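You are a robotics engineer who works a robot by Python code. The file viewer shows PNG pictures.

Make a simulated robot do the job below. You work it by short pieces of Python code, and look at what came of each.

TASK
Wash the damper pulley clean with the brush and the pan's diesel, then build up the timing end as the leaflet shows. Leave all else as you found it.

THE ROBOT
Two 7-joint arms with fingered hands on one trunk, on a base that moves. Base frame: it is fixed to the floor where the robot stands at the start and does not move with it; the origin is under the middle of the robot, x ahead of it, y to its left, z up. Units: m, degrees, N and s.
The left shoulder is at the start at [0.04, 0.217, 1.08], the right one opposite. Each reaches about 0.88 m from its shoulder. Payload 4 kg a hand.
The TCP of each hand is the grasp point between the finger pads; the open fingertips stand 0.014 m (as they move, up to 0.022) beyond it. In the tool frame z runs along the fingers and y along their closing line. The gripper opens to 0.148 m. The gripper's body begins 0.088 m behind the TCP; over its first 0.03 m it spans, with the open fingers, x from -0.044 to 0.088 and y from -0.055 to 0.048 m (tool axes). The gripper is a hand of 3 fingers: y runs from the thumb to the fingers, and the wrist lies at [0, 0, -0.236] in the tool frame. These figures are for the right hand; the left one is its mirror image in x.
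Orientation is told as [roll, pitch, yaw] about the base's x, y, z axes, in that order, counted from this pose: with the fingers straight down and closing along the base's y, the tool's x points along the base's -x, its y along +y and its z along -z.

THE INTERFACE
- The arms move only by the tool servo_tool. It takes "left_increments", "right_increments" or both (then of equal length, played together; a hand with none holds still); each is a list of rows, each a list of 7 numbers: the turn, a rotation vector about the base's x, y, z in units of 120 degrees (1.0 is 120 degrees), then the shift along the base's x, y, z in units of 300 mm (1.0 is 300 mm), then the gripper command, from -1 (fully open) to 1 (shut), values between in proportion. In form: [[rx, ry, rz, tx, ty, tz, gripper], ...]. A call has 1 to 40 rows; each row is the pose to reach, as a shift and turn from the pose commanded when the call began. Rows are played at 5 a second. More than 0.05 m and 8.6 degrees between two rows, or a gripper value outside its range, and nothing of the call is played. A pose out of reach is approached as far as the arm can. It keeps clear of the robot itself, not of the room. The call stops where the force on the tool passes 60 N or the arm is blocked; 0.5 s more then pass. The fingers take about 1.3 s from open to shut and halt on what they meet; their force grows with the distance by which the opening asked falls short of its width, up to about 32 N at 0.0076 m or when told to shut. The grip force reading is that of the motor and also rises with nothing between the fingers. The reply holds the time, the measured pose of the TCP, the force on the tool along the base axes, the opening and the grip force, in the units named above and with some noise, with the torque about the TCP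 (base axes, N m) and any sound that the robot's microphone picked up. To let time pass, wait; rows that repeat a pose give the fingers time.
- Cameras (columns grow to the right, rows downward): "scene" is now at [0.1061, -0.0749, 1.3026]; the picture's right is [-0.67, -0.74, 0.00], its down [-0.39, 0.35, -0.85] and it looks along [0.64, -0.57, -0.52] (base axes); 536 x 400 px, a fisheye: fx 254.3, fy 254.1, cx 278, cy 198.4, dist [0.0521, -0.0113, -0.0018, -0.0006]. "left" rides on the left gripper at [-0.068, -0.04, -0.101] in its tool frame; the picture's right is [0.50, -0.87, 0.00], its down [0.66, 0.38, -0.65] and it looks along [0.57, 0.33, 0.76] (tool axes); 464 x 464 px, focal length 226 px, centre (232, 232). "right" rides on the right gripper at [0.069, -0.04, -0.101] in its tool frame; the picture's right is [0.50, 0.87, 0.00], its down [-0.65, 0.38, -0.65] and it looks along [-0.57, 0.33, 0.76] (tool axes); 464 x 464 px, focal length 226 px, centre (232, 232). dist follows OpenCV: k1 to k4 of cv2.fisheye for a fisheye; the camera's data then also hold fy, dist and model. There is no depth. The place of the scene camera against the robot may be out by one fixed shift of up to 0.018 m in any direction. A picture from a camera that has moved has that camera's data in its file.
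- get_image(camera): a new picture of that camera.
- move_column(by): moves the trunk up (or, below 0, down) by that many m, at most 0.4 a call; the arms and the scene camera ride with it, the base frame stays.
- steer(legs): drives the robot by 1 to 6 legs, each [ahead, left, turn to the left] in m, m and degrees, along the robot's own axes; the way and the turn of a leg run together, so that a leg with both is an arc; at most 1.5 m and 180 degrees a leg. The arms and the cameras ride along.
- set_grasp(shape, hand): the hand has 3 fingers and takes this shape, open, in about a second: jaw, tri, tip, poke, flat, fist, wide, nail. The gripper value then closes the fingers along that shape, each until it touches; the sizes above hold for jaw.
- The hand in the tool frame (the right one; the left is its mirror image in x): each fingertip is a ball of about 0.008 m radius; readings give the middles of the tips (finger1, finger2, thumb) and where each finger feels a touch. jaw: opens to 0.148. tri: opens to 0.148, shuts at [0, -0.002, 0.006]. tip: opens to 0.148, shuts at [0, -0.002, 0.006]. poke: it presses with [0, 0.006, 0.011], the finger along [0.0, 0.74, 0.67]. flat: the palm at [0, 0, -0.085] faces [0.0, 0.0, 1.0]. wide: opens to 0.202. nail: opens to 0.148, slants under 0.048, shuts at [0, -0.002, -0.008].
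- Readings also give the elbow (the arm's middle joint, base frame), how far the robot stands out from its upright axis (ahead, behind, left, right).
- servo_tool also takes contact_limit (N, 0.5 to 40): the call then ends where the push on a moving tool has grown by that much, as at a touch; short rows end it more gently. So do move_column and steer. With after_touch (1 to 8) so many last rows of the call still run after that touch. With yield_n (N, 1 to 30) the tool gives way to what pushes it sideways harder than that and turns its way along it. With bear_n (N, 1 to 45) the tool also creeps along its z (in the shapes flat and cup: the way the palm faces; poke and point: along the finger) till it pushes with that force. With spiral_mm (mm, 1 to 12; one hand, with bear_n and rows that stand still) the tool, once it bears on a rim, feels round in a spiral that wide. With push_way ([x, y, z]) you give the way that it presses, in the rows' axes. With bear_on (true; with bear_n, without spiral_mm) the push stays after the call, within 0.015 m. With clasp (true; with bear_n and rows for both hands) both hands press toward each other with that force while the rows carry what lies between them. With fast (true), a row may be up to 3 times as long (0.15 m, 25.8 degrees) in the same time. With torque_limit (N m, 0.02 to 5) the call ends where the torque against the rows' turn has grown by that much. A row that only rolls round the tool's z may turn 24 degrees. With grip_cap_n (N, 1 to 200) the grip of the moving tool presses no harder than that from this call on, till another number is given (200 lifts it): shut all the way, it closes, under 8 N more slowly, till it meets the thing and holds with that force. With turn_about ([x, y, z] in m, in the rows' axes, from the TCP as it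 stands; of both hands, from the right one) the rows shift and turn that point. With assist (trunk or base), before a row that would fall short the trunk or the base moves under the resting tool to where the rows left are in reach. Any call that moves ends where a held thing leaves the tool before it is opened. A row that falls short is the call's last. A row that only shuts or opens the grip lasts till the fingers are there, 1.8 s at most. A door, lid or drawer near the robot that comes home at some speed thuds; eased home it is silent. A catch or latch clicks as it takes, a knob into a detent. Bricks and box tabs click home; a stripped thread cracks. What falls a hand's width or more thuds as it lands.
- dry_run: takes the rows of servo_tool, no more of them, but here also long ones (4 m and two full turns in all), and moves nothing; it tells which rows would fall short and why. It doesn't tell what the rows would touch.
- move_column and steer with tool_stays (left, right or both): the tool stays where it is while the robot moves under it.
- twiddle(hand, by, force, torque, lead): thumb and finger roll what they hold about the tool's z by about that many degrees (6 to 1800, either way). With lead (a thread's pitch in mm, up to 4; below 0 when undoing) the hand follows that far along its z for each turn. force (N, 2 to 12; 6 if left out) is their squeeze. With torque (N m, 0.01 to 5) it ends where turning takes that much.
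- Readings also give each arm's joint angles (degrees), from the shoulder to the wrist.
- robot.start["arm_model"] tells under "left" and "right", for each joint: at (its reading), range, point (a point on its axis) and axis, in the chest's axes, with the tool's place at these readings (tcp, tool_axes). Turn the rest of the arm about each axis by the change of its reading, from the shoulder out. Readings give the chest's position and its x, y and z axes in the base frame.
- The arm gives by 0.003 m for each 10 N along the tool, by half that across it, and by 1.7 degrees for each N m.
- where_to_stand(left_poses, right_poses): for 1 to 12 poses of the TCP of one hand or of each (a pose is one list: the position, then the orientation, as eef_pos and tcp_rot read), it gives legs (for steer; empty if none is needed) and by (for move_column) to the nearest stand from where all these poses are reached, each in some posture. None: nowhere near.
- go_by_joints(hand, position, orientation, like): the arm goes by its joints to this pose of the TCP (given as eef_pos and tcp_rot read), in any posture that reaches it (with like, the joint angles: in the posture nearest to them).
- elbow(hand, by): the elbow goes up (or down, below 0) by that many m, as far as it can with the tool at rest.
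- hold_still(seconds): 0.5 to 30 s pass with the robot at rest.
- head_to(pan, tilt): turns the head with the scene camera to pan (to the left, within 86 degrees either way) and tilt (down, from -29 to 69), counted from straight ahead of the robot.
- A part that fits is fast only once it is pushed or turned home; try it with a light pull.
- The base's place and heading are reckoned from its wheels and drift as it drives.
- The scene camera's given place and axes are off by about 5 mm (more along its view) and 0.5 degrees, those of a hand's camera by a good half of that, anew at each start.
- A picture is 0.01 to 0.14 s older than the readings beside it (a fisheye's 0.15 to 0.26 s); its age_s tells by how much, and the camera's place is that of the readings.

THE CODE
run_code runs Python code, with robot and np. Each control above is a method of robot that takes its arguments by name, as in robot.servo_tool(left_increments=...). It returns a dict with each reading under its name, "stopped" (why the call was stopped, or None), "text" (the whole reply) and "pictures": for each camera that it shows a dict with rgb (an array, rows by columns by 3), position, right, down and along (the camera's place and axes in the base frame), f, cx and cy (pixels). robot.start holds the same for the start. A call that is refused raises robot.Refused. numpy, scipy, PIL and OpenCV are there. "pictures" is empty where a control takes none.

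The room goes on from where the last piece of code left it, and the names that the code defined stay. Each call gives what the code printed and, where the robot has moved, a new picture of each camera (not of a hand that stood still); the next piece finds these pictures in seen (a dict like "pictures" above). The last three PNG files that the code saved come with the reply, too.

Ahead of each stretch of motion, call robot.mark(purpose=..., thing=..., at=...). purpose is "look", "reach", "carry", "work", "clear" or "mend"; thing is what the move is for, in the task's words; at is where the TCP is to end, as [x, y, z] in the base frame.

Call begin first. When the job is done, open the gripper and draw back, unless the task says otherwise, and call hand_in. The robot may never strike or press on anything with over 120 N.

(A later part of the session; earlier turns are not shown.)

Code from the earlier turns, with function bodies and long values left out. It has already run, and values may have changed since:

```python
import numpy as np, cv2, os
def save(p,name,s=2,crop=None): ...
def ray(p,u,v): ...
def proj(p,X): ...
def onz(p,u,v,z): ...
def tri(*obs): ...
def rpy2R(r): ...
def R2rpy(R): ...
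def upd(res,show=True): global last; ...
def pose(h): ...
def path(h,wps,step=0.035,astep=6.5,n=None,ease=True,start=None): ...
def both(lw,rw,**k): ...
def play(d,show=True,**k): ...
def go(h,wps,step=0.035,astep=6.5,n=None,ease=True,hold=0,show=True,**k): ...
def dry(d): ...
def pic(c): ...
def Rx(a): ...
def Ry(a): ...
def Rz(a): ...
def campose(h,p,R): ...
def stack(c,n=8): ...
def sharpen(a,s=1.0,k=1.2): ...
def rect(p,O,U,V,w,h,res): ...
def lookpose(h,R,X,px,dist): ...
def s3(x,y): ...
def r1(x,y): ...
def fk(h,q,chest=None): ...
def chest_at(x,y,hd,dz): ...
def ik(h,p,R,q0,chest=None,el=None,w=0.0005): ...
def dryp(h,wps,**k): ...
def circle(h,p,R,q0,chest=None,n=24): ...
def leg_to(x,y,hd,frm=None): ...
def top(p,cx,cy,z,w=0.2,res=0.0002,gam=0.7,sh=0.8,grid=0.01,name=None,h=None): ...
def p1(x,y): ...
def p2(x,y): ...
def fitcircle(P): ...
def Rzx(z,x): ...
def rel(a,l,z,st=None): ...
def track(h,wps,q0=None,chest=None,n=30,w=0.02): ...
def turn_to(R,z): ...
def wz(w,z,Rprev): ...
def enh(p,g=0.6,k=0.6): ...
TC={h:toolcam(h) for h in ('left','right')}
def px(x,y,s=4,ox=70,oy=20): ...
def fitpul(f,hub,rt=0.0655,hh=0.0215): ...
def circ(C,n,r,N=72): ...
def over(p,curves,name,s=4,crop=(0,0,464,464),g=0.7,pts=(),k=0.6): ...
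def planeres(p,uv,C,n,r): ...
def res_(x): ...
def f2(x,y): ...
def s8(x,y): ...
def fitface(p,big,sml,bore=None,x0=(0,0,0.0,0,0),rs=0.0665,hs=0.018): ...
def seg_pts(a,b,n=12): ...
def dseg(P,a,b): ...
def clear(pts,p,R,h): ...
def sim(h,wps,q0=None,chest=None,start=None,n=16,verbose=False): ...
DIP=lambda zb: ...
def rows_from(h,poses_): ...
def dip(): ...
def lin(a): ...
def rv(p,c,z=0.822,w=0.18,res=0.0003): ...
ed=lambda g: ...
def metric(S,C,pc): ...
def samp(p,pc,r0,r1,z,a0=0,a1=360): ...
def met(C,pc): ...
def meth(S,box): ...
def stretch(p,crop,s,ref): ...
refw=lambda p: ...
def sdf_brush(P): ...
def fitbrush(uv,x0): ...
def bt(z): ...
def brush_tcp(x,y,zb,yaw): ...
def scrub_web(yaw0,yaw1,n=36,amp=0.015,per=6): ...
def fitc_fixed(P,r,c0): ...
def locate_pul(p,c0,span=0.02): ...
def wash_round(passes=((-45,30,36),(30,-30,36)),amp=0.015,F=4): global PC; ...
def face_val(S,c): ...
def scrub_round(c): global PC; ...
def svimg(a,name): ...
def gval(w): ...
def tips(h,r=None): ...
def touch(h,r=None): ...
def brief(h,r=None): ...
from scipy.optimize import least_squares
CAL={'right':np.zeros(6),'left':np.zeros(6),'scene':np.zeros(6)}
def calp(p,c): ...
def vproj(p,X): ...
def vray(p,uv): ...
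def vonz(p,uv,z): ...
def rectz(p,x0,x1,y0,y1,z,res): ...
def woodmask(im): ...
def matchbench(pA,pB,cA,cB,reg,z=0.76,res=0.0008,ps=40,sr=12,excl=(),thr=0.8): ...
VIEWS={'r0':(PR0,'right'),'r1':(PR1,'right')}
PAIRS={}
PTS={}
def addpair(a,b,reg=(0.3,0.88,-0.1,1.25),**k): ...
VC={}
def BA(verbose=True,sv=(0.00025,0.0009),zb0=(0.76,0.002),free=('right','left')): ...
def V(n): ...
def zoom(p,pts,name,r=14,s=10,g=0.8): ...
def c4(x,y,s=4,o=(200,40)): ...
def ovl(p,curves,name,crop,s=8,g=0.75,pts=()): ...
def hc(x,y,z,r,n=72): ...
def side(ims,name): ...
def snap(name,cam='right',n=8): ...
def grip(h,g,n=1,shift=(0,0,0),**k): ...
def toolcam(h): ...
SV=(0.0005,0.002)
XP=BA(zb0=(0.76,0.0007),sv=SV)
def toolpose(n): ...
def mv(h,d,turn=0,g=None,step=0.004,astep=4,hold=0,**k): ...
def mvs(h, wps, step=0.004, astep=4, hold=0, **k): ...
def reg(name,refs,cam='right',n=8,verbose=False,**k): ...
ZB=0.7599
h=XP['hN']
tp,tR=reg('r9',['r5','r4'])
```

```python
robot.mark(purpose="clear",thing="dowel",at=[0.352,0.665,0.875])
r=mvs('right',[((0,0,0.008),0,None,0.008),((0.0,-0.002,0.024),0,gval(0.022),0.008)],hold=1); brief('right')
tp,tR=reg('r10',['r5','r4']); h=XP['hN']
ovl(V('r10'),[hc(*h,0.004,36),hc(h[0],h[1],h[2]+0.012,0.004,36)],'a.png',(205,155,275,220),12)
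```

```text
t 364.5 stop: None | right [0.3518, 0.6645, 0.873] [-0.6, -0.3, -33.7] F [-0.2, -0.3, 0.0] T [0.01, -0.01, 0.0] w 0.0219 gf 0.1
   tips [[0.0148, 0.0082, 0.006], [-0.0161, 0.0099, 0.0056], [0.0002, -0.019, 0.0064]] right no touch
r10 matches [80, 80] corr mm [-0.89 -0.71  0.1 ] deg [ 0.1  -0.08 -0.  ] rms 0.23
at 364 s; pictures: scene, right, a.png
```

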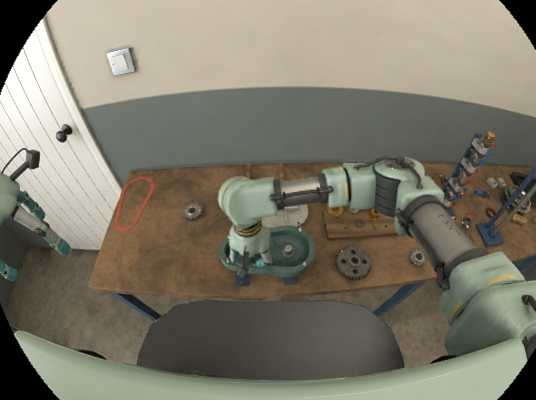

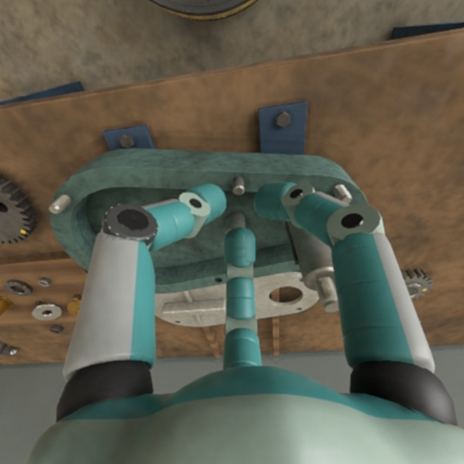

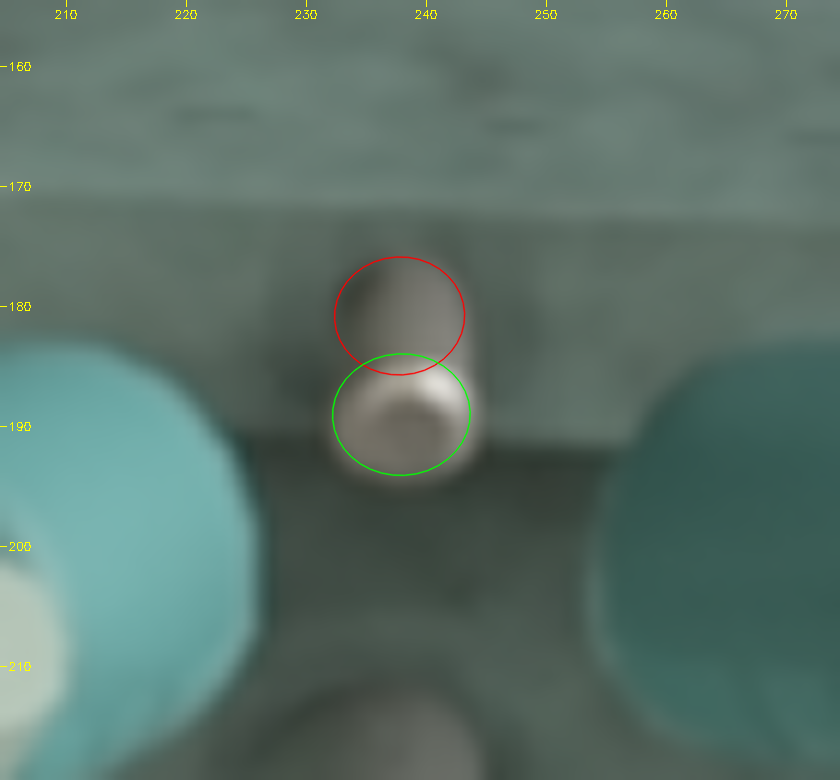

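```python
src_=None
TOOLOBS=[('right',np.array([0,0,0.005]),(239.6,217.5),(0.3,3.0))]
def BA(verbose=True,sv=None,zb0=(0.76,0.0007),show=None):
    sv=sv or SV
    names=[n for n in VIEWS if any(n in k for k in PAIRS) or any(n in o for o in PTS.values())]
    cams=sorted(set(VIEWS[n][1] for n in names)); pn=list(PTS)
    X0=[np.array(tri(*[(V(n),*uv) for n,uv in PTS[k].items()])[0]) for k in pn]
    x0=np.r_[np.concatenate([CAL[c] for c in cams]),np.concatenate([VC.get(n,np.zeros(6)) for n in names]),zb0[0],np.array(X0).ravel()]
    nc=6*len(cams); nv=6*len(names)
    ci=lambda n:6*cams.index(VIEWS[n][1]); vi=lambda n:nc+6*names.index(n)
    def f(x,sp=False):
        C={n:calp(VIEWS[n][0],x[ci(n):][:6]+x[vi(n):][:6]) for n in names}; zb=x[nc+nv]; R_=[]; S=[]
        dep=lambda n:list(range(ci(n),ci(n)+6))+list(range(vi(n),vi(n)+6))
        for (a,b),m in PAIRS.items():
            Xa=vonz(C[a],m[:,0:2],zb); Xb=vonz(C[b],m[:,2:4],zb); Xm=(Xa+Xb)/2
            w=1/0.25/np.sqrt(max(1,len(m)/25))
            R_.append(np.r_[((vproj(C[a],Xm)-m[:,0:2])*w).ravel(),((vproj(C[b],Xm)-m[:,2:4])*w).ravel()])
        for i,k in enumerate(pn):
            for n,uv in PTS[k].items(): R_.append((vproj(C[n],x[nc+nv+1+3*i:][:3])[0]-uv)/0.35)
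        for i,c in enumerate(cams):
            s=(0.003,0.005) if c!='scene' else (0.01,0.009)
            R_.append(x[6*i:6*i+6]/np.repeat(s,3))
        for c,X,uv,sg in TOOLOBS:
            if c in cams: R_.append((vproj(calp(TC[c],x[6*cams.index(c):][:6]),X)[0]-uv)/sg)
        R_.append(x[nc:nc+nv]/np.tile(np.repeat(sv,3),len(names))); R_.append([(zb-zb0[0])/zb0[1]])
        return np.concatenate(R_)
    s=least_squares(f,x0,loss='soft_l1',f_scale=2.0,x_scale=0.001,max_nfev=12)
    cov=np.linalg.inv(s.jac.T@s.jac); sd=np.sqrt(np.diag(cov)); x=s.x
    for i,c in enumerate(cams):
        CAL[c]=x[6*i:6*i+6].copy()
        if verbose: print(c,'t mm',np.round(CAL[c][:3]*1000,2),'±',np.round(sd[6*i:6*i+3]*1000,2),'r deg',np.round(np.degrees(CAL[c][3:]),2),'±',np.round(np.degrees(sd[6*i+3:6*i+6]),2))
    for i,n in enumerate(names): VC[n]=x[nc+6*i:][:6].copy()
    XP={k:x[nc+nv+1+3*i:][:3] for i,k in enumerate(pn)}
    global ZB; ZB=x[nc+nv]
    if verbose:
        print('zb',round(ZB,4),'rms',round(np.sqrt(np.mean(s.fun**2)),2),'n',len(s.fun))
        for i,k in enumerate(pn):
            if show is None or k in show: print('  ',k,np.round(XP[k],4),'±',np.round(sd[nc+nv+1+3*i:][:3]*1000,1))
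    return XP
PTS['dow2']['r3']=np.array([179.0,187.5])
zoom(V('r3'),[(179.0,187.5)],'b.png')
XP=BA(show=['dow1','dow2','hN','hF'])
d=XP['dow2']
robot.mark(purpose="reach",thing="dowel",at=[d[0],d[1],0.791])
r=go('right',[([0.38,0.60,0.90],None,None),([0.49,0.28,0.87],None,None),([d[0],d[1],0.805],(0,0,-34),gval(0.020))],step=0.04,show=False); brief('right')
tp,tR=reg('r11',['r1','r2'])
ovl(V('r11'),[hc(*d,0.004,36)],'a.png',(205,175,275,240),12); print(tp, d-tp)
```

```text
right t mm [-4.15 -0.77 -3.77] ± [0.21 0.74 0.81] r deg [ 0.16 -0.1   0.18] ± [0.06 0.05 0.06]
scene t mm [10.29  8.35 -3.12] ± [1.46 1.56 1.23] r deg [0.   0.42 0.07] ± [0.15 0.14 0.13]
zb 0.7599 rms 0.31 n 6487
   dow1 [0.5158 0.2367 0.7863] ± [1.1 0.4 1.3]
   dow2 [0.5177 0.1927 0.7876] ± [1.4 0.9 2.3]
   hN [0.3497 0.6652 0.8251] ± [1.1 0.4 1.8]
   hF [0.4649 0.6381 0.8254] ± [2.4 0.5 2. ]
t 368.3 stop: None | right [0.5176, 0.1912, 0.8047] [0.1, 0.1, -33.7] F [-0.2, -0.3, -0.4] T [0.02, 0.0, 0.04] w 0.0208 gf 0.1
   tips [[0.0148, 0.0082, 0.006], [-0.015, 0.0099, 0.0057], [-0.0005, -0.0173, 0.0062]] right no touch
r11 matches [80, 50] corr mm [0.52 0.07 1.85] deg [-0.04  0.12 -0.06] rms 0.57
[0.5191 0.1919 0.8046] [-0.0014  0.0007 -0.0169]
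at 368 s; pictures: scene, right, b.png, a.png
```

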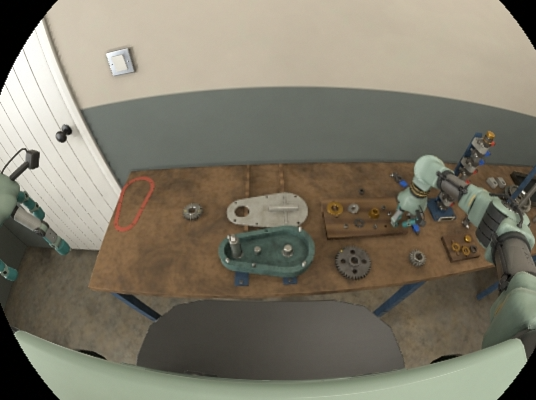

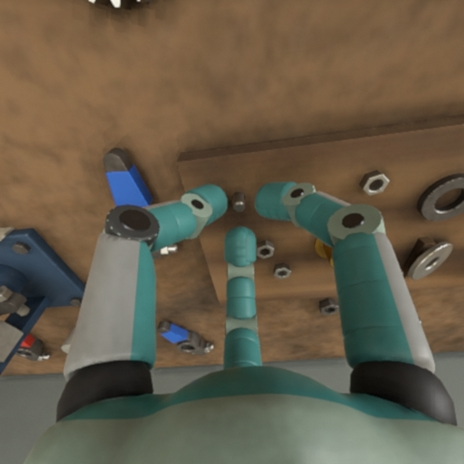

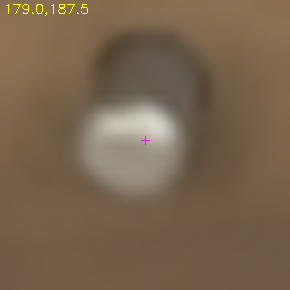

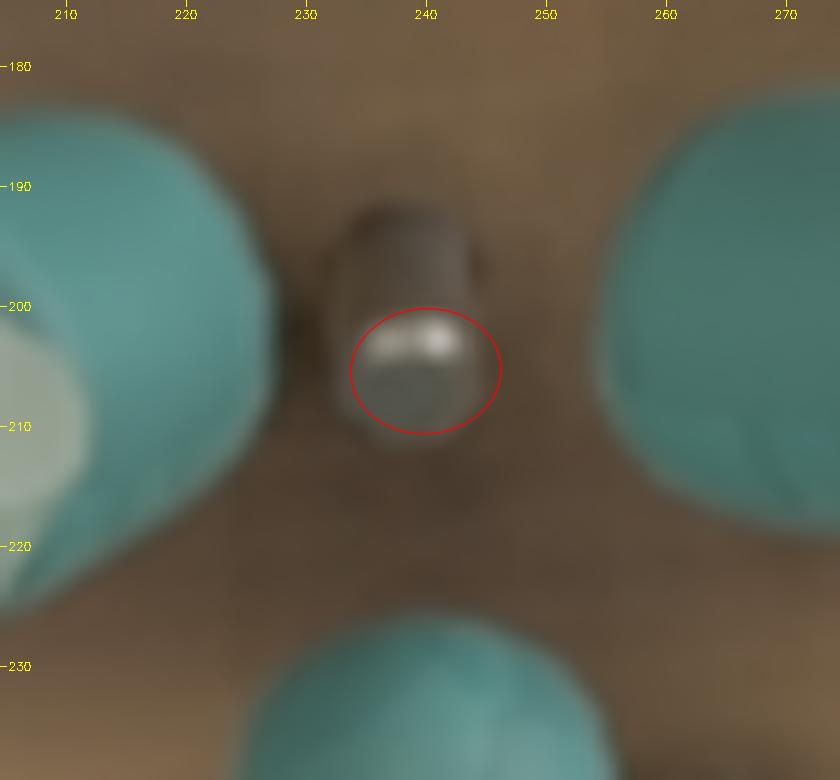

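```python
X=vonz(V('r11'),[238.7,206.3],0.787)[0]; dd=X-tp; print(dd)
r=mv('right',(dd[0],dd[1],-0.018),step=0.004,contact_limit=3); brief('right')
r=grip('right',1.0,shift=(0,0,0.0002),grip_cap_n=14); brief('right')
robot.mark(purpose="carry",thing="dowel",at=[0.465,0.638,0.845])
r=mvs('right',[((0,0,0.02),0,None,0.007),((0,0,0.04),0,None,0.01)]); brief('right')
p=stack('right',4); ovl(calp(p,CAL['right']),[],'a.png',(190,160,290,250),8)
```

```text
[-0.0005 -0.0001 -0.0176]
t 370.1 stop: stopped in row 5 (right hand): the force on the tool changed by as much as was asked; the commanded pose now lies on the row's line, as far along as the tool got | right [0.5173, 0.1917, 0.791] [0.0, 0.1, -34.2] F [0.6, -0.3, 1.2] T [0.0, 0.01, -0.01] w 0.021 gf 0.2
   tips [[0.0148, 0.0082, 0.006], [-0.0164, 0.0086, 0.0057], [-0.0005, -0.0173, 0.0062]] right_touch: [-, -, [-0.0006, -0.0193, 0.0143]]
   | stopped in row 5 (right hand): the force on the tool changed by as much as was asked; the commanded pose now lies on the row's line, as far along as the tool got
t 372.1 stop: None | right [0.517, 0.1922, 0.7916] [0.0, 0.1, -34.2] F [1.1, -1.9, 0.8] T [-0.02, -0.02, 0.02] w 0.0034 gf 10.6
   tips [[0.0072, 0.0038, 0.0052], [-0.01, 0.0059, 0.0052], [-0.0001, -0.0081, 0.0058]] right_touch: [[0.0016, 0.0034, 0.0046], [-0.0061, 0.004, 0.0056], [-0.0003, -0.0026, 0.0067]]
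t 373.6 stop: None | right [0.5172, 0.1928, 0.8312] [0.0, 0.1, -34.2] F [0.3, 0.9, 0.6] T [-0.01, -0.01, -0.02] w 0.0033 gf 9.7
   tips [[0.0072, 0.0038, 0.0052], [-0.01, 0.0059, 0.0052], [-0.0001, -0.0081, 0.0058]] right_touch: [[0.0018, 0.0027, 0.0045], [-0.0052, 0.0045, 0.0055], [-0.0013, -0.0021, 0.0052]]
at 374 s; pictures: scene, right, a.png
```

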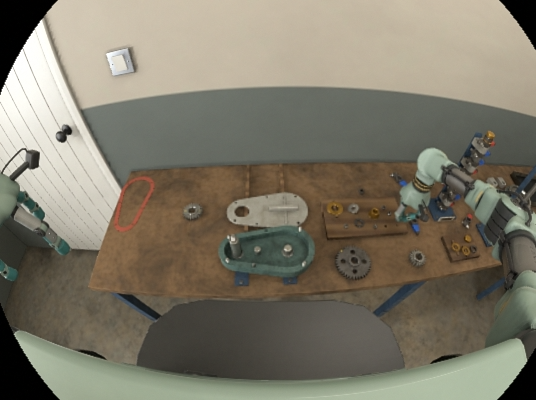

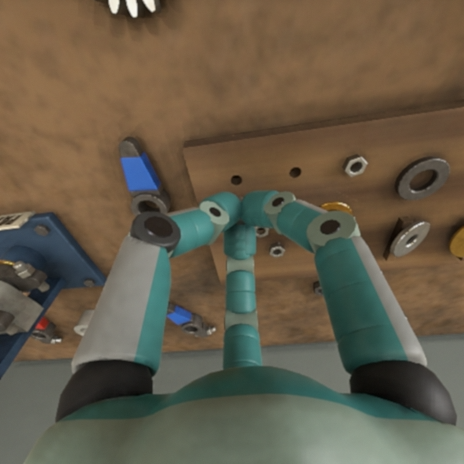

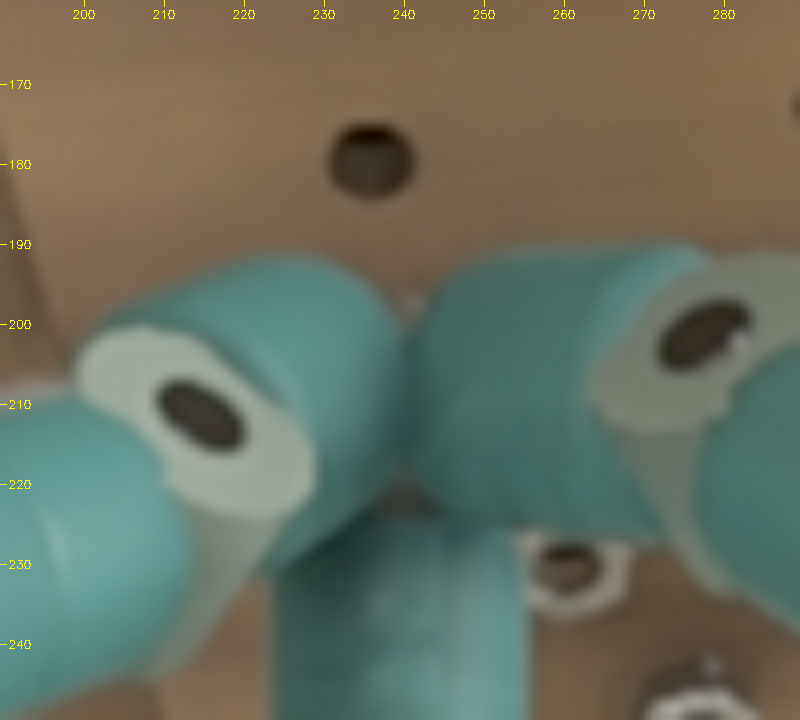

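```python
off=np.array([-0.0015,0.0013,0]); Rf=rpy2R((0,0,25)) if False else None
def Ry_(yaw): return rpy2R([0,0,yaw])
h=XP['hF']; tgt=h-Ry_(25)@off; tgt[2]=0.872; print(tgt)
wps=[([0.50,0.30,0.885],(0,0,-20),None),([0.47,0.57,0.895],(0,0,20),None),(tgt,(0,0,25),None)]
sim('right',wps)
r=go('right',wps,step=0.04,show=False); brief('right')
tp,tR=reg('r12',['r5','r4','r0']); save(V('r12')['rgb'],'r.png',2)
ks=['hF','stud2','cvh1','cvh2']
zoom(V('r12'),[vproj(V('r12'),XP[k])[0] for k in ks],'a.png',r=18,s=8)
```

```text
[0.4641 0.6363 0.872 ]
right end q [  69.    6.  -88.   73.  101. -100.  -15.] el [0.337 0.391 1.149] short 0.0 {'leaflet': 0.871, 'post': 0.379, 'pattern': 0.199}
t 377.8 stop: None | right [0.4642, 0.6361, 0.873] [0.1, 0.3, 25.1] F [0.1, -0.9, -0.1] T [-0.02, 0.03, -0.03] w 0.0036 gf 9.2
   tips [[0.0066, 0.0051, 0.0045], [-0.01, 0.0059, 0.0052], [-0.0001, -0.0081, 0.0048]] right_touch: [[0.0021, 0.0032, 0.0054], [-0.0049, 0.0039, 0.0058], [-0.0008, -0.0016, 0.0063]]
r12 matches [15, 54, 0] corr mm [ 0.5   0.32 -3.58] deg [0.03 0.08 0.08] rms 1.35
at 378 s; pictures: scene, right, r.png, a.png
```

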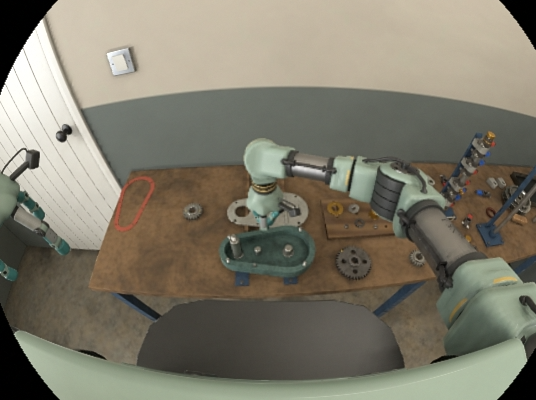

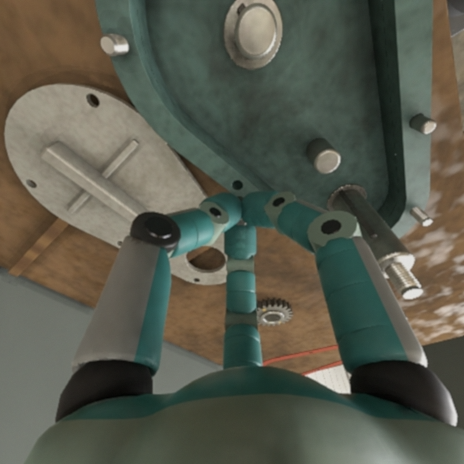

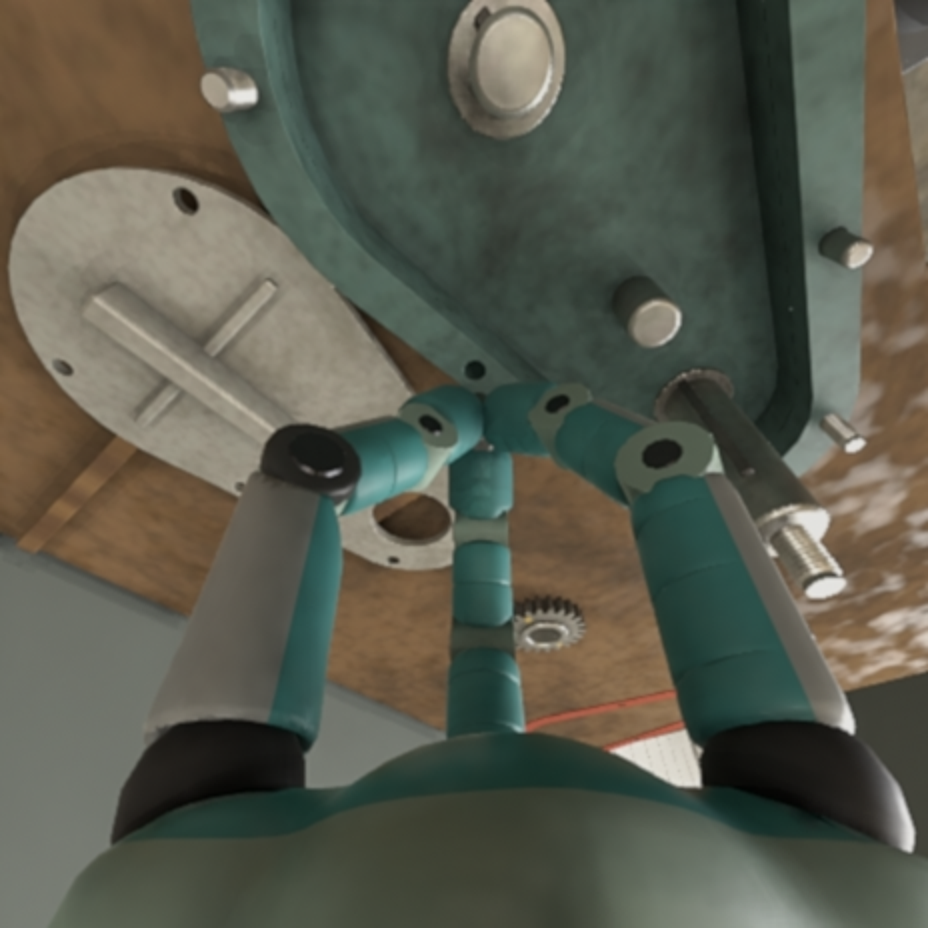

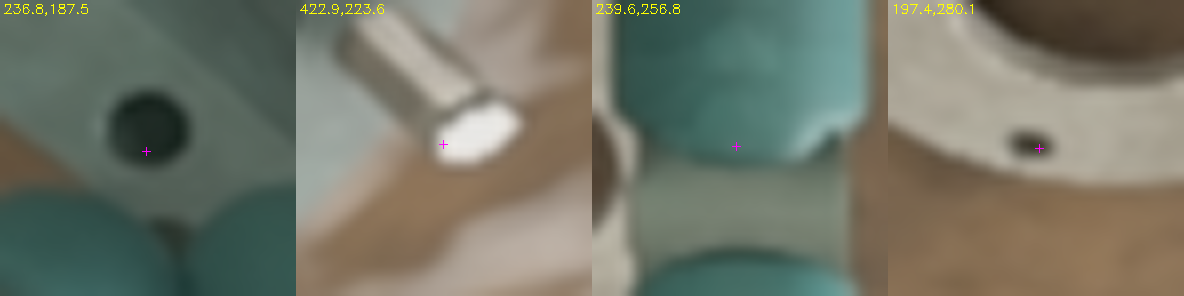

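```python
c2=lambda x,y:c4(x,y,2,(0,0))
f12={'cam':c2(515,60),'dowN':c2(858,254),'idl':c2(657,323),'stud3':c2(213,88),'crank':c2(823,587),'cvh3':c2(186,201),'cvh4':c2(62,368),'cvh5':c2(238,487)}
zoom(V('r12'),list(f12.values()),'a.png',r=30,s=5)
ovl(V('r10'),[],'b.png',(30,150,370,340),4)
ovl(V('r4'),[],'c.png',(50,110,350,310),4)
```

```text
at 378 s; pictures: a.png, b.png, c.png
```

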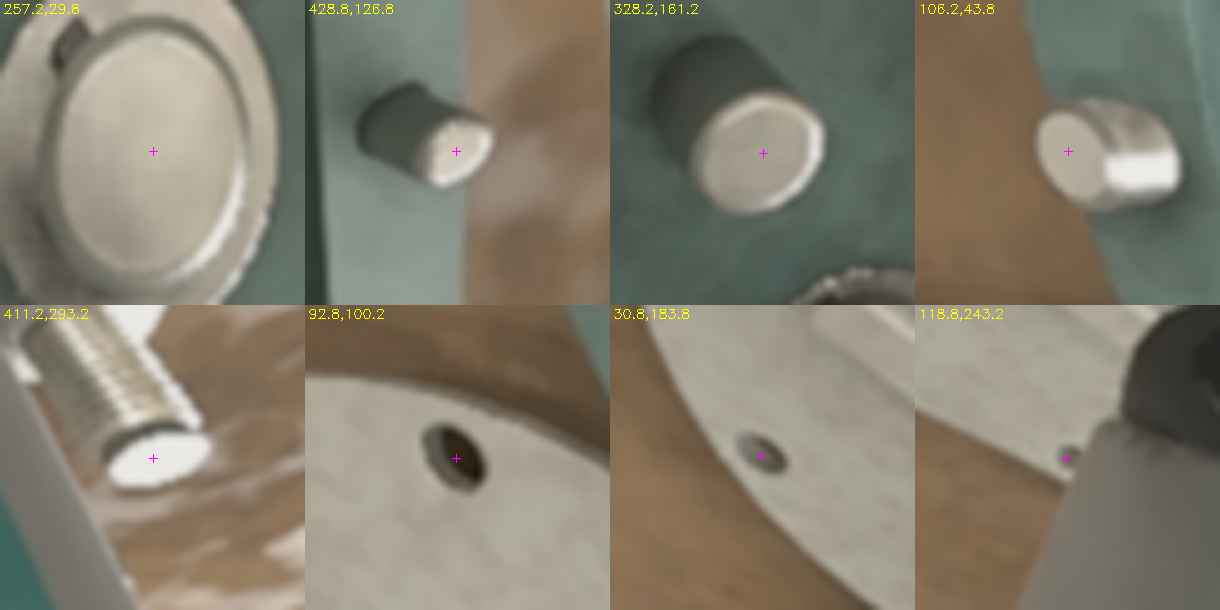

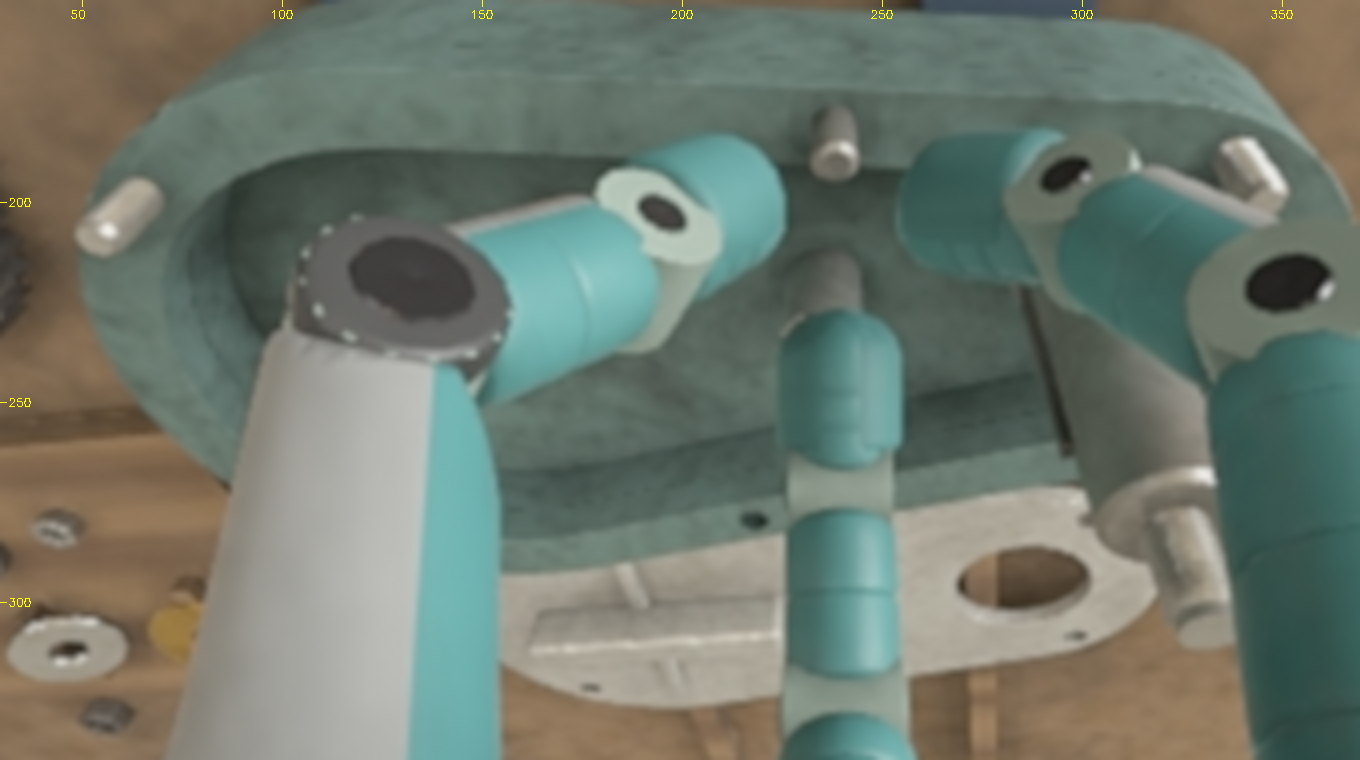

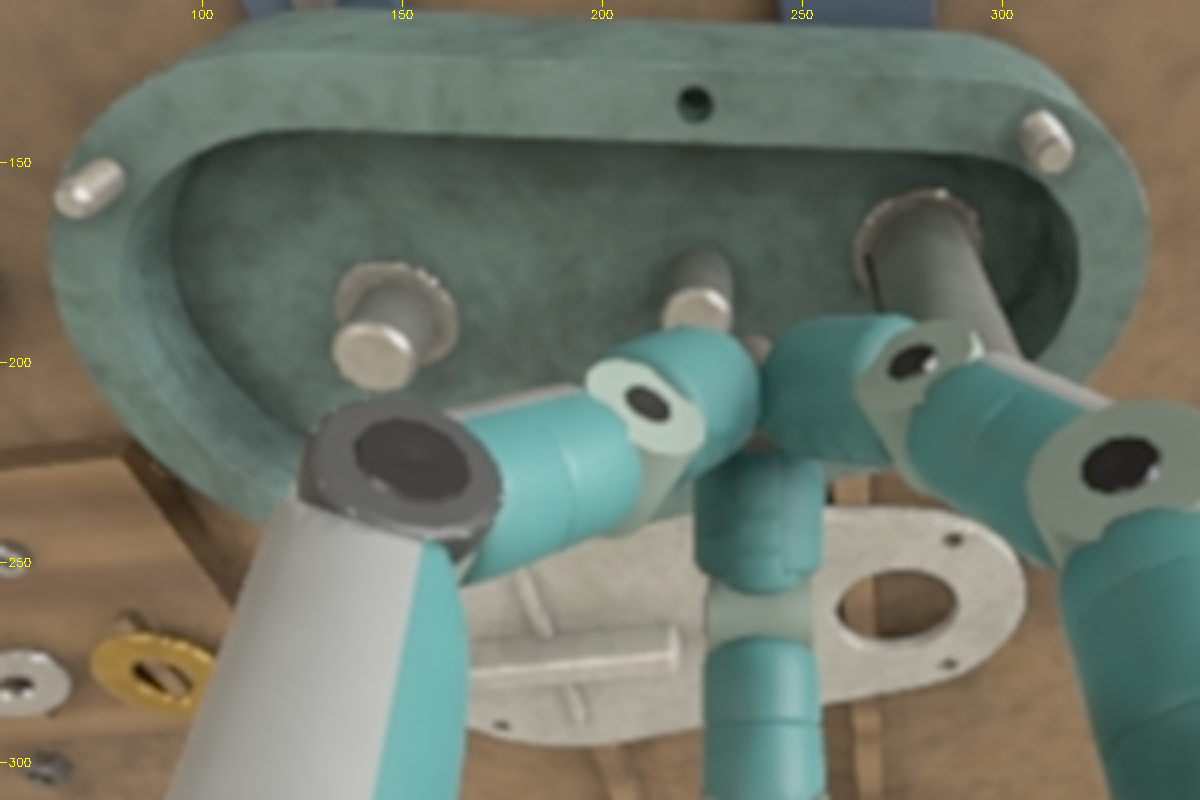

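```python
A=np.array
PTS['hF']['r12']=A([237.0,184.8]); PTS['hF']['r10']=A([217.9,279.6])
PTS['stud2']['r12']=A([427.1,222.2]); PTS['cam']['r12']=A([256.6,29.9]); PTS['cvh2']['r12']=A([196.4,279.7]); PTS['cvh2']['r10']=A([298.5,308.4])
PTS['dowN']={'r12':A([429.4,126.6]),'r10':A([238.2,190.4])}
PTS['idl']={'r12':A([327.4,161.4]),'r4':A([223.6,189.5]),'s0':A(c4(419,557,8,(205,180)))}
PTS['stud3']={'r12':A([106.6,44.5]),'s0':A(c4(761,387,8,(205,180)))}
PTS['crank']={'r12':A([412.2,293.6]),'r10':A([331.5,306.7])}
PTS['cvh4']={'r12':A([31.1,183.3]),'r4':A([175.0,290.6]),'r10':A([177.1,321.4]),'s0':A(c4(718,137,8,(205,180)))}
PTS['cvh3']={'r12':A([92.5,100.1]),'s0':A(c4(743,347,8,(205,180)))}
PTS['cvh5']={'r12':A([119.5,243.2]),'s0':A(c4(489,139,8,(205,180)))}
PTS['stud1']={'r4':A([67.6,160.8]),'r10':A([54.0,208.8]),'s0':A([302.7,263.3])}
XP=BA(show=['hN','hF','stud1','stud2','stud3','cam','idl','crank','dowN','cvh1','cvh2','cvh3','cvh4','cvh5','dow1','dow2'])
for n_ in VC: print(n_,np.round(VC[n_][:3]*1000,2),np.round(np.degrees(VC[n_][3:]),2))
tp,tR=toolpose('r12'); print(tp,tR.T@(XP['hF']-tp))
ovl(V('r12'),[hc(*XP['hF'],0.0042,36)],'a.png',(205,170,275,235),12)
```

```text
right t mm [-4.08 -0.09 -3.33] ± [0.21 0.62 0.69] r deg [ 0.15 -0.12  0.27] ± [0.05 0.05 0.06]
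scene t mm [12.11  7.84 -3.61] ± [1.33 1.45 1.17] r deg [0.04 0.34 0.18] ± [0.14 0.14 0.12]
zb 0.7599 rms 0.39 n 7347
   dow1 [0.5163 0.2364 0.7865] ± [0.9 0.4 1.3]
   dow2 [0.5181 0.1924 0.7877] ± [1.3 0.9 2.3]
   hN [0.3508 0.6652 0.8251] ± [0.9 0.3 1.8]
   cam [0.4083 0.5725 0.8257] ± [0.6 0.4 1.1]
   cvh1 [0.535  0.7463 0.7769] ± [5.2 1.6 5.5]
   cvh2 [0.6113 0.7511 0.7768] ± [1.2 0.6 1. ]
   stud2 [0.3608 0.7392 0.8427] ± [0.6 0.4 0.8]
   hF [0.4649 0.6377 0.8262] ± [0.6 0.4 0.8]
   dowN [0.3501 0.6648 0.8396] ± [0.6 0.4 0.8]
   idl [0.4035 0.6598 0.825 ] ± [0.6 0.4 0.9]
   stud3 [0.4694 0.5358 0.8388] ± [1.5 0.9 3.8]
   crank [0.4    0.7194 0.9006] ± [0.6 0.4 0.8]
   cvh4 [0.6429 0.5425 0.7764] ± [1.7 0.6 1.4]
   cvh3 [0.524  0.5368 0.7859] ± [4.8 1.4 8.7]
   cvh5 [0.6457 0.6452 0.7713] ± [4.5 1.5 4.2]
   stud1 [0.3559 0.5307 0.8419] ± [1.  1.2 1.5]
r0 [0.59 0.07 0.09] [-0.02 -0.05 -0.02]
r1 [-0.31  0.38 -0.75] [-0.09  0.06 -0.06]
r2 [-0.4  -0.   -0.14] [ 0.13  0.08 -0.06]
r3 [ 0.07 -0.05 -0.79] [ 0.01  0.08 -0.07]
r4 [0.7  0.01 0.92] [-0.02 -0.02  0.06]
s0 [ 0.03  0.02 -0.01] [0.   0.02 0.01]
r5 [-0.62 -0.49  0.79] [-0.   -0.07  0.12]
r6 [-0.21  0.33 -0.33] [-0.08 -0.03  0.04]
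r7 [ 0.11  0.39 -0.58] [-0.07 -0.06  0.07]
r8 [ 0.74 -0.21 -0.51] [ 0.08  0.05 -0.02]
r9 [ 0.12 -0.46  0.58] [ 0.11 -0.02  0.01]
r10 [-0.9  -0.29  0.44] [ 0.08 -0.01 -0.02]
r11 [ 0.27 -0.16  1.63] [ 0.01  0.08 -0.08]
r12 [ 0.4   0.49 -0.78] [-0.1  -0.02  0.09]
[0.4638 0.6371 0.8728] [-0.0015  0.      0.0466]
at 378 s; pictures: a.png
```

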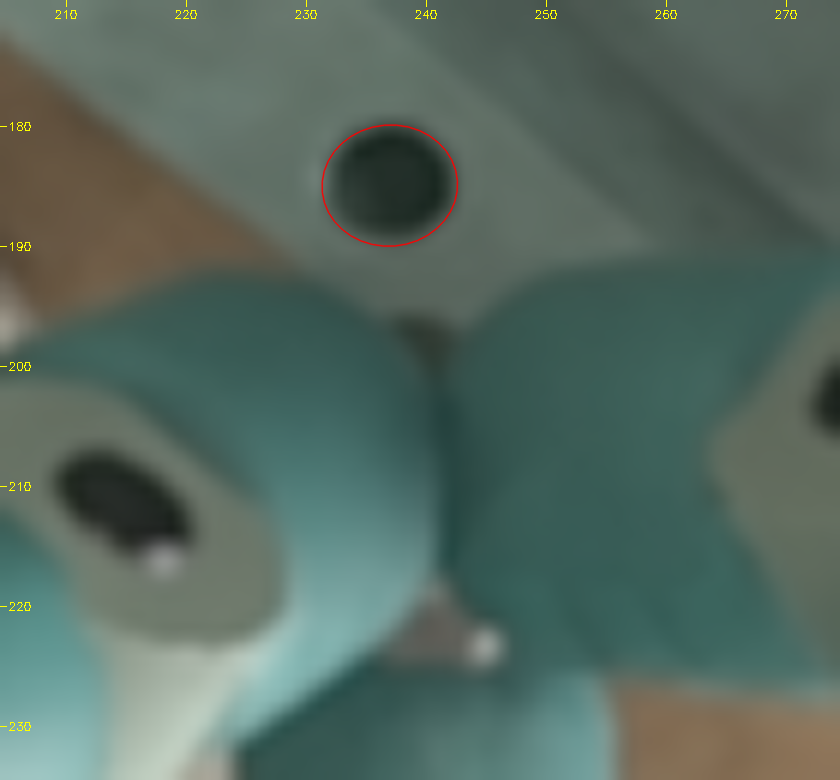

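```python
tc=toolcam('right')
for z in (0.026,0.027,0.028): print(z, vonz(tc,[239.2,195.8],z)[0][:2]-0.0036*A([.866,-.5]), 'first dowel:',vonz(tc,[239.0,193.3],z)[0][:2]-0.0036*A([.866,-.5]))
e=A([-0.0010,0.0009,0]); dd=XP['hF']-(tp+tR@e); print(dd)
robot.mark(purpose="work",thing="dowel",at=[0.464,0.637,0.845])
r=mvs('right',[((dd[0],dd[1],-0.015),0,None,0.005),((dd[0],dd[1],-0.030),0,None,0.0015)],contact_limit=6); brief('right')
p=stack('right',4); ovl(calp(p,CAL['right']),[hc(*XP['hF'],0.004,36)],'a.png',(205,170,275,235),12)
```

```text
0.026 [-0.0011  0.001 ] first dowel: [ 0.0005 -0.0001]
0.027 [-0.0016  0.0014] first dowel: [-0.      0.0003]
0.028 [-0.0021  0.0017] first dowel: [-0.0005  0.0006]
[ 0.0006 -0.0006 -0.0466]
t 381.3 stop: stopped in row 14 (right hand): the force on the tool changed by as much as was asked; the commanded pose now lies on the row's line, as far along as the tool got | right [0.4639, 0.636, 0.8464] [0.1, 0.3, 25.0] F [-0.1, 0.5, 1.4] T [0.03, 0.04, -0.02] w 0.0042 gf 13.8
   tips [[0.0069, 0.0042, 0.0045], [-0.01, 0.0059, 0.0052], [0.0001, -0.0069, 0.005]] right_touch: [[0.0019, 0.0026, 0.0049], [-0.005, 0.0043, 0.0054], [-0.0008, -0.0023, 0.0044]]
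   | stopped in row 14 (right hand): the force on the tool changed by as much as was asked; the commanded pose now lies on the row's line, as far along as the tool got
at 381 s; pictures: scene, right, a.png
```

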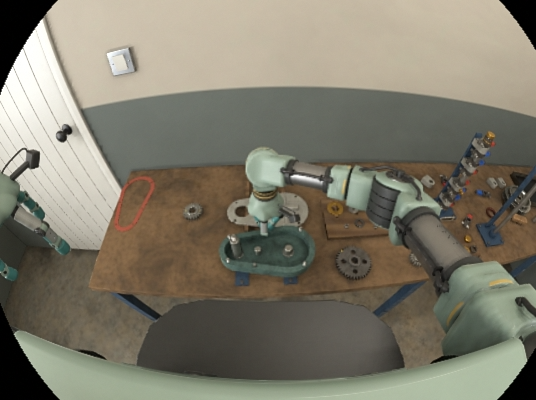

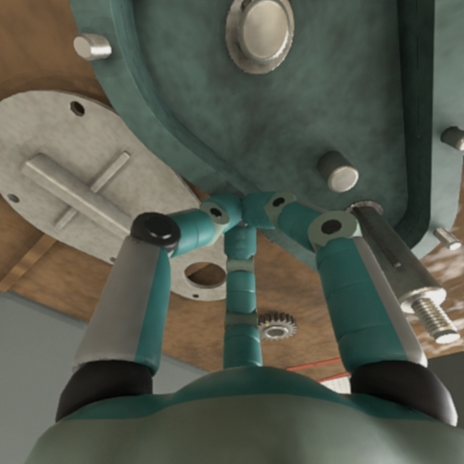

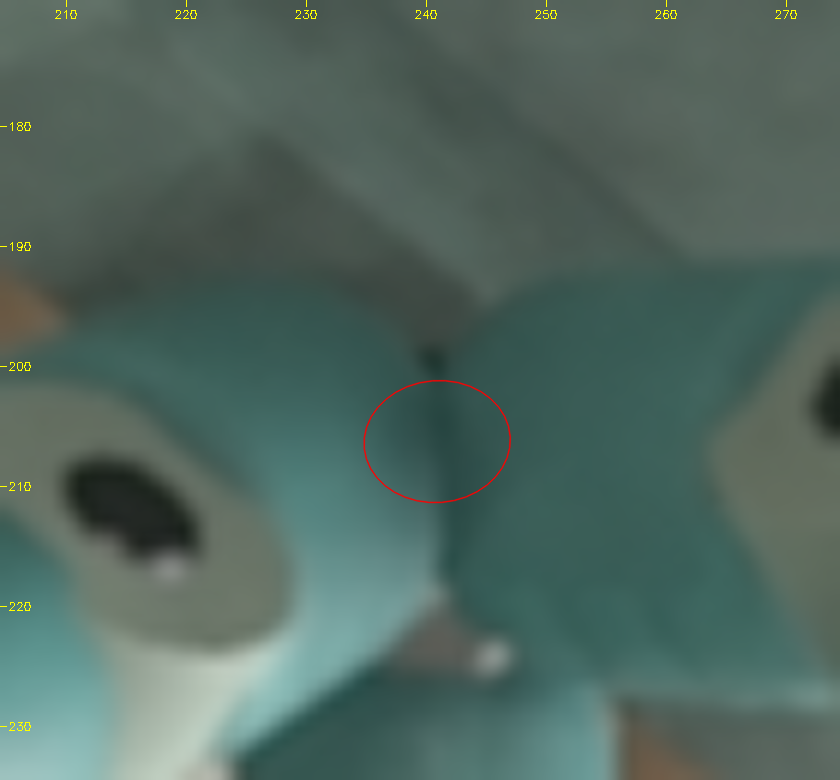

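```python
r=mvs('right',[((0,0,0.001),0,gval(0.014)),((0.0008,0.0012,0.016),0,gval(0.014),0.008),((0.0008,0.0012,0.016),0,1.0)],hold=1,grip_cap_n=200); brief('right')
r=mv('right',(0,0,-0.026),step=0.002,contact_limit=30,hold=1); brief('right')
```

```text
t 383.6 stop: None | right [0.4671, 0.6365, 0.863] [0.1, 0.2, 25.1] F [0.2, 0.2, 0.0] T [0.0, 0.0, -0.01] w 0.0001 gf 32.5
   tips [[0.005, 0.0043, 0.0054], [-0.0049, 0.004, 0.0062], [0.0005, -0.005, 0.0055]] right no touch
t 386.6 stop: None | right [0.4671, 0.6394, 0.8497] [0.2, -0.3, 25.3] F [-2.3, -1.5, 28.2] T [-0.01, 0.04, 0.01] w 0.0001 gf 32.2
   tips [[0.0046, 0.0027, 0.0053], [-0.0046, 0.0033, 0.006], [0.0005, -0.005, 0.0055]] right no touch
   | heard: snap
at 387 s; pictures: scene, right
```

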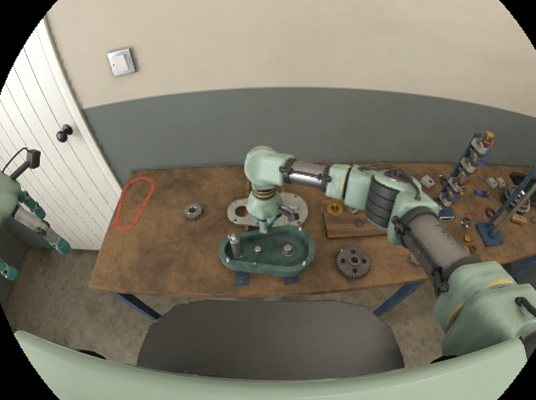

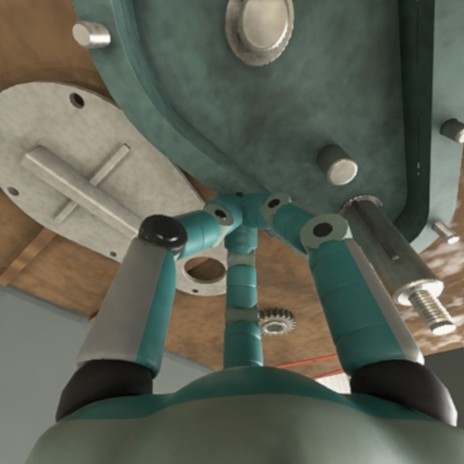

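```python
robot.mark(purpose="clear",thing="dowel",at=[0.466,0.63,0.88])
r=mvs('right',[((0,0,0.016),0,None,0.008),((0.0,-0.004,0.036),0,gval(0.025),0.01)]); brief('right')
snap('r13')
robot.mark(purpose="reach",thing="cam gear",at=[0.394,0.370,0.79])
r=go('right',[([0.44,0.52,0.895],(0,0,5),gval(0.045)),([0.394,0.372,0.85],(0,0,-23),gval(0.062))],step=0.035,show=False); brief('right')
tp,tR=reg('r14',['r0','r1','r4']); save(V('r14')['rgb'],'r.png',2)
h=XP['hF']; ovl(V('r13'),[hc(*h,0.004,36),hc(h[0],h[1],h[2]+0.0135,0.004,36)],'a.png',(205,150,275,215),10)
```

```text
t 388.2 stop: None | right [0.4648, 0.6343, 0.8719] [0.0, 0.3, 25.1] F [-0.3, -0.6, 0.4] T [0.02, 0.01, 0.01] w 0.0251 gf 0.0
   tips [[0.0174, 0.0102, 0.0064], [-0.0186, 0.0096, 0.0061], [0.0004, -0.0211, 0.0066]] right no touch
t 390.9 stop: None | right [0.3945, 0.3703, 0.8508] [0.1, -0.3, -22.8] F [0.2, -0.1, -0.4] T [-0.02, -0.03, -0.02] w 0.0617 gf 0.0
   tips [[0.0346, 0.0191, 0.0062], [-0.0344, 0.0202, 0.0053], [0.0, -0.0387, 0.0061]] right no touch
r14 matches [80, 80, 74] corr mm [-0.74  0.71  0.57] deg [ 0.08  0.04 -0.01] rms 0.45
at 391 s; pictures: scene, right, r.png, a.png
```

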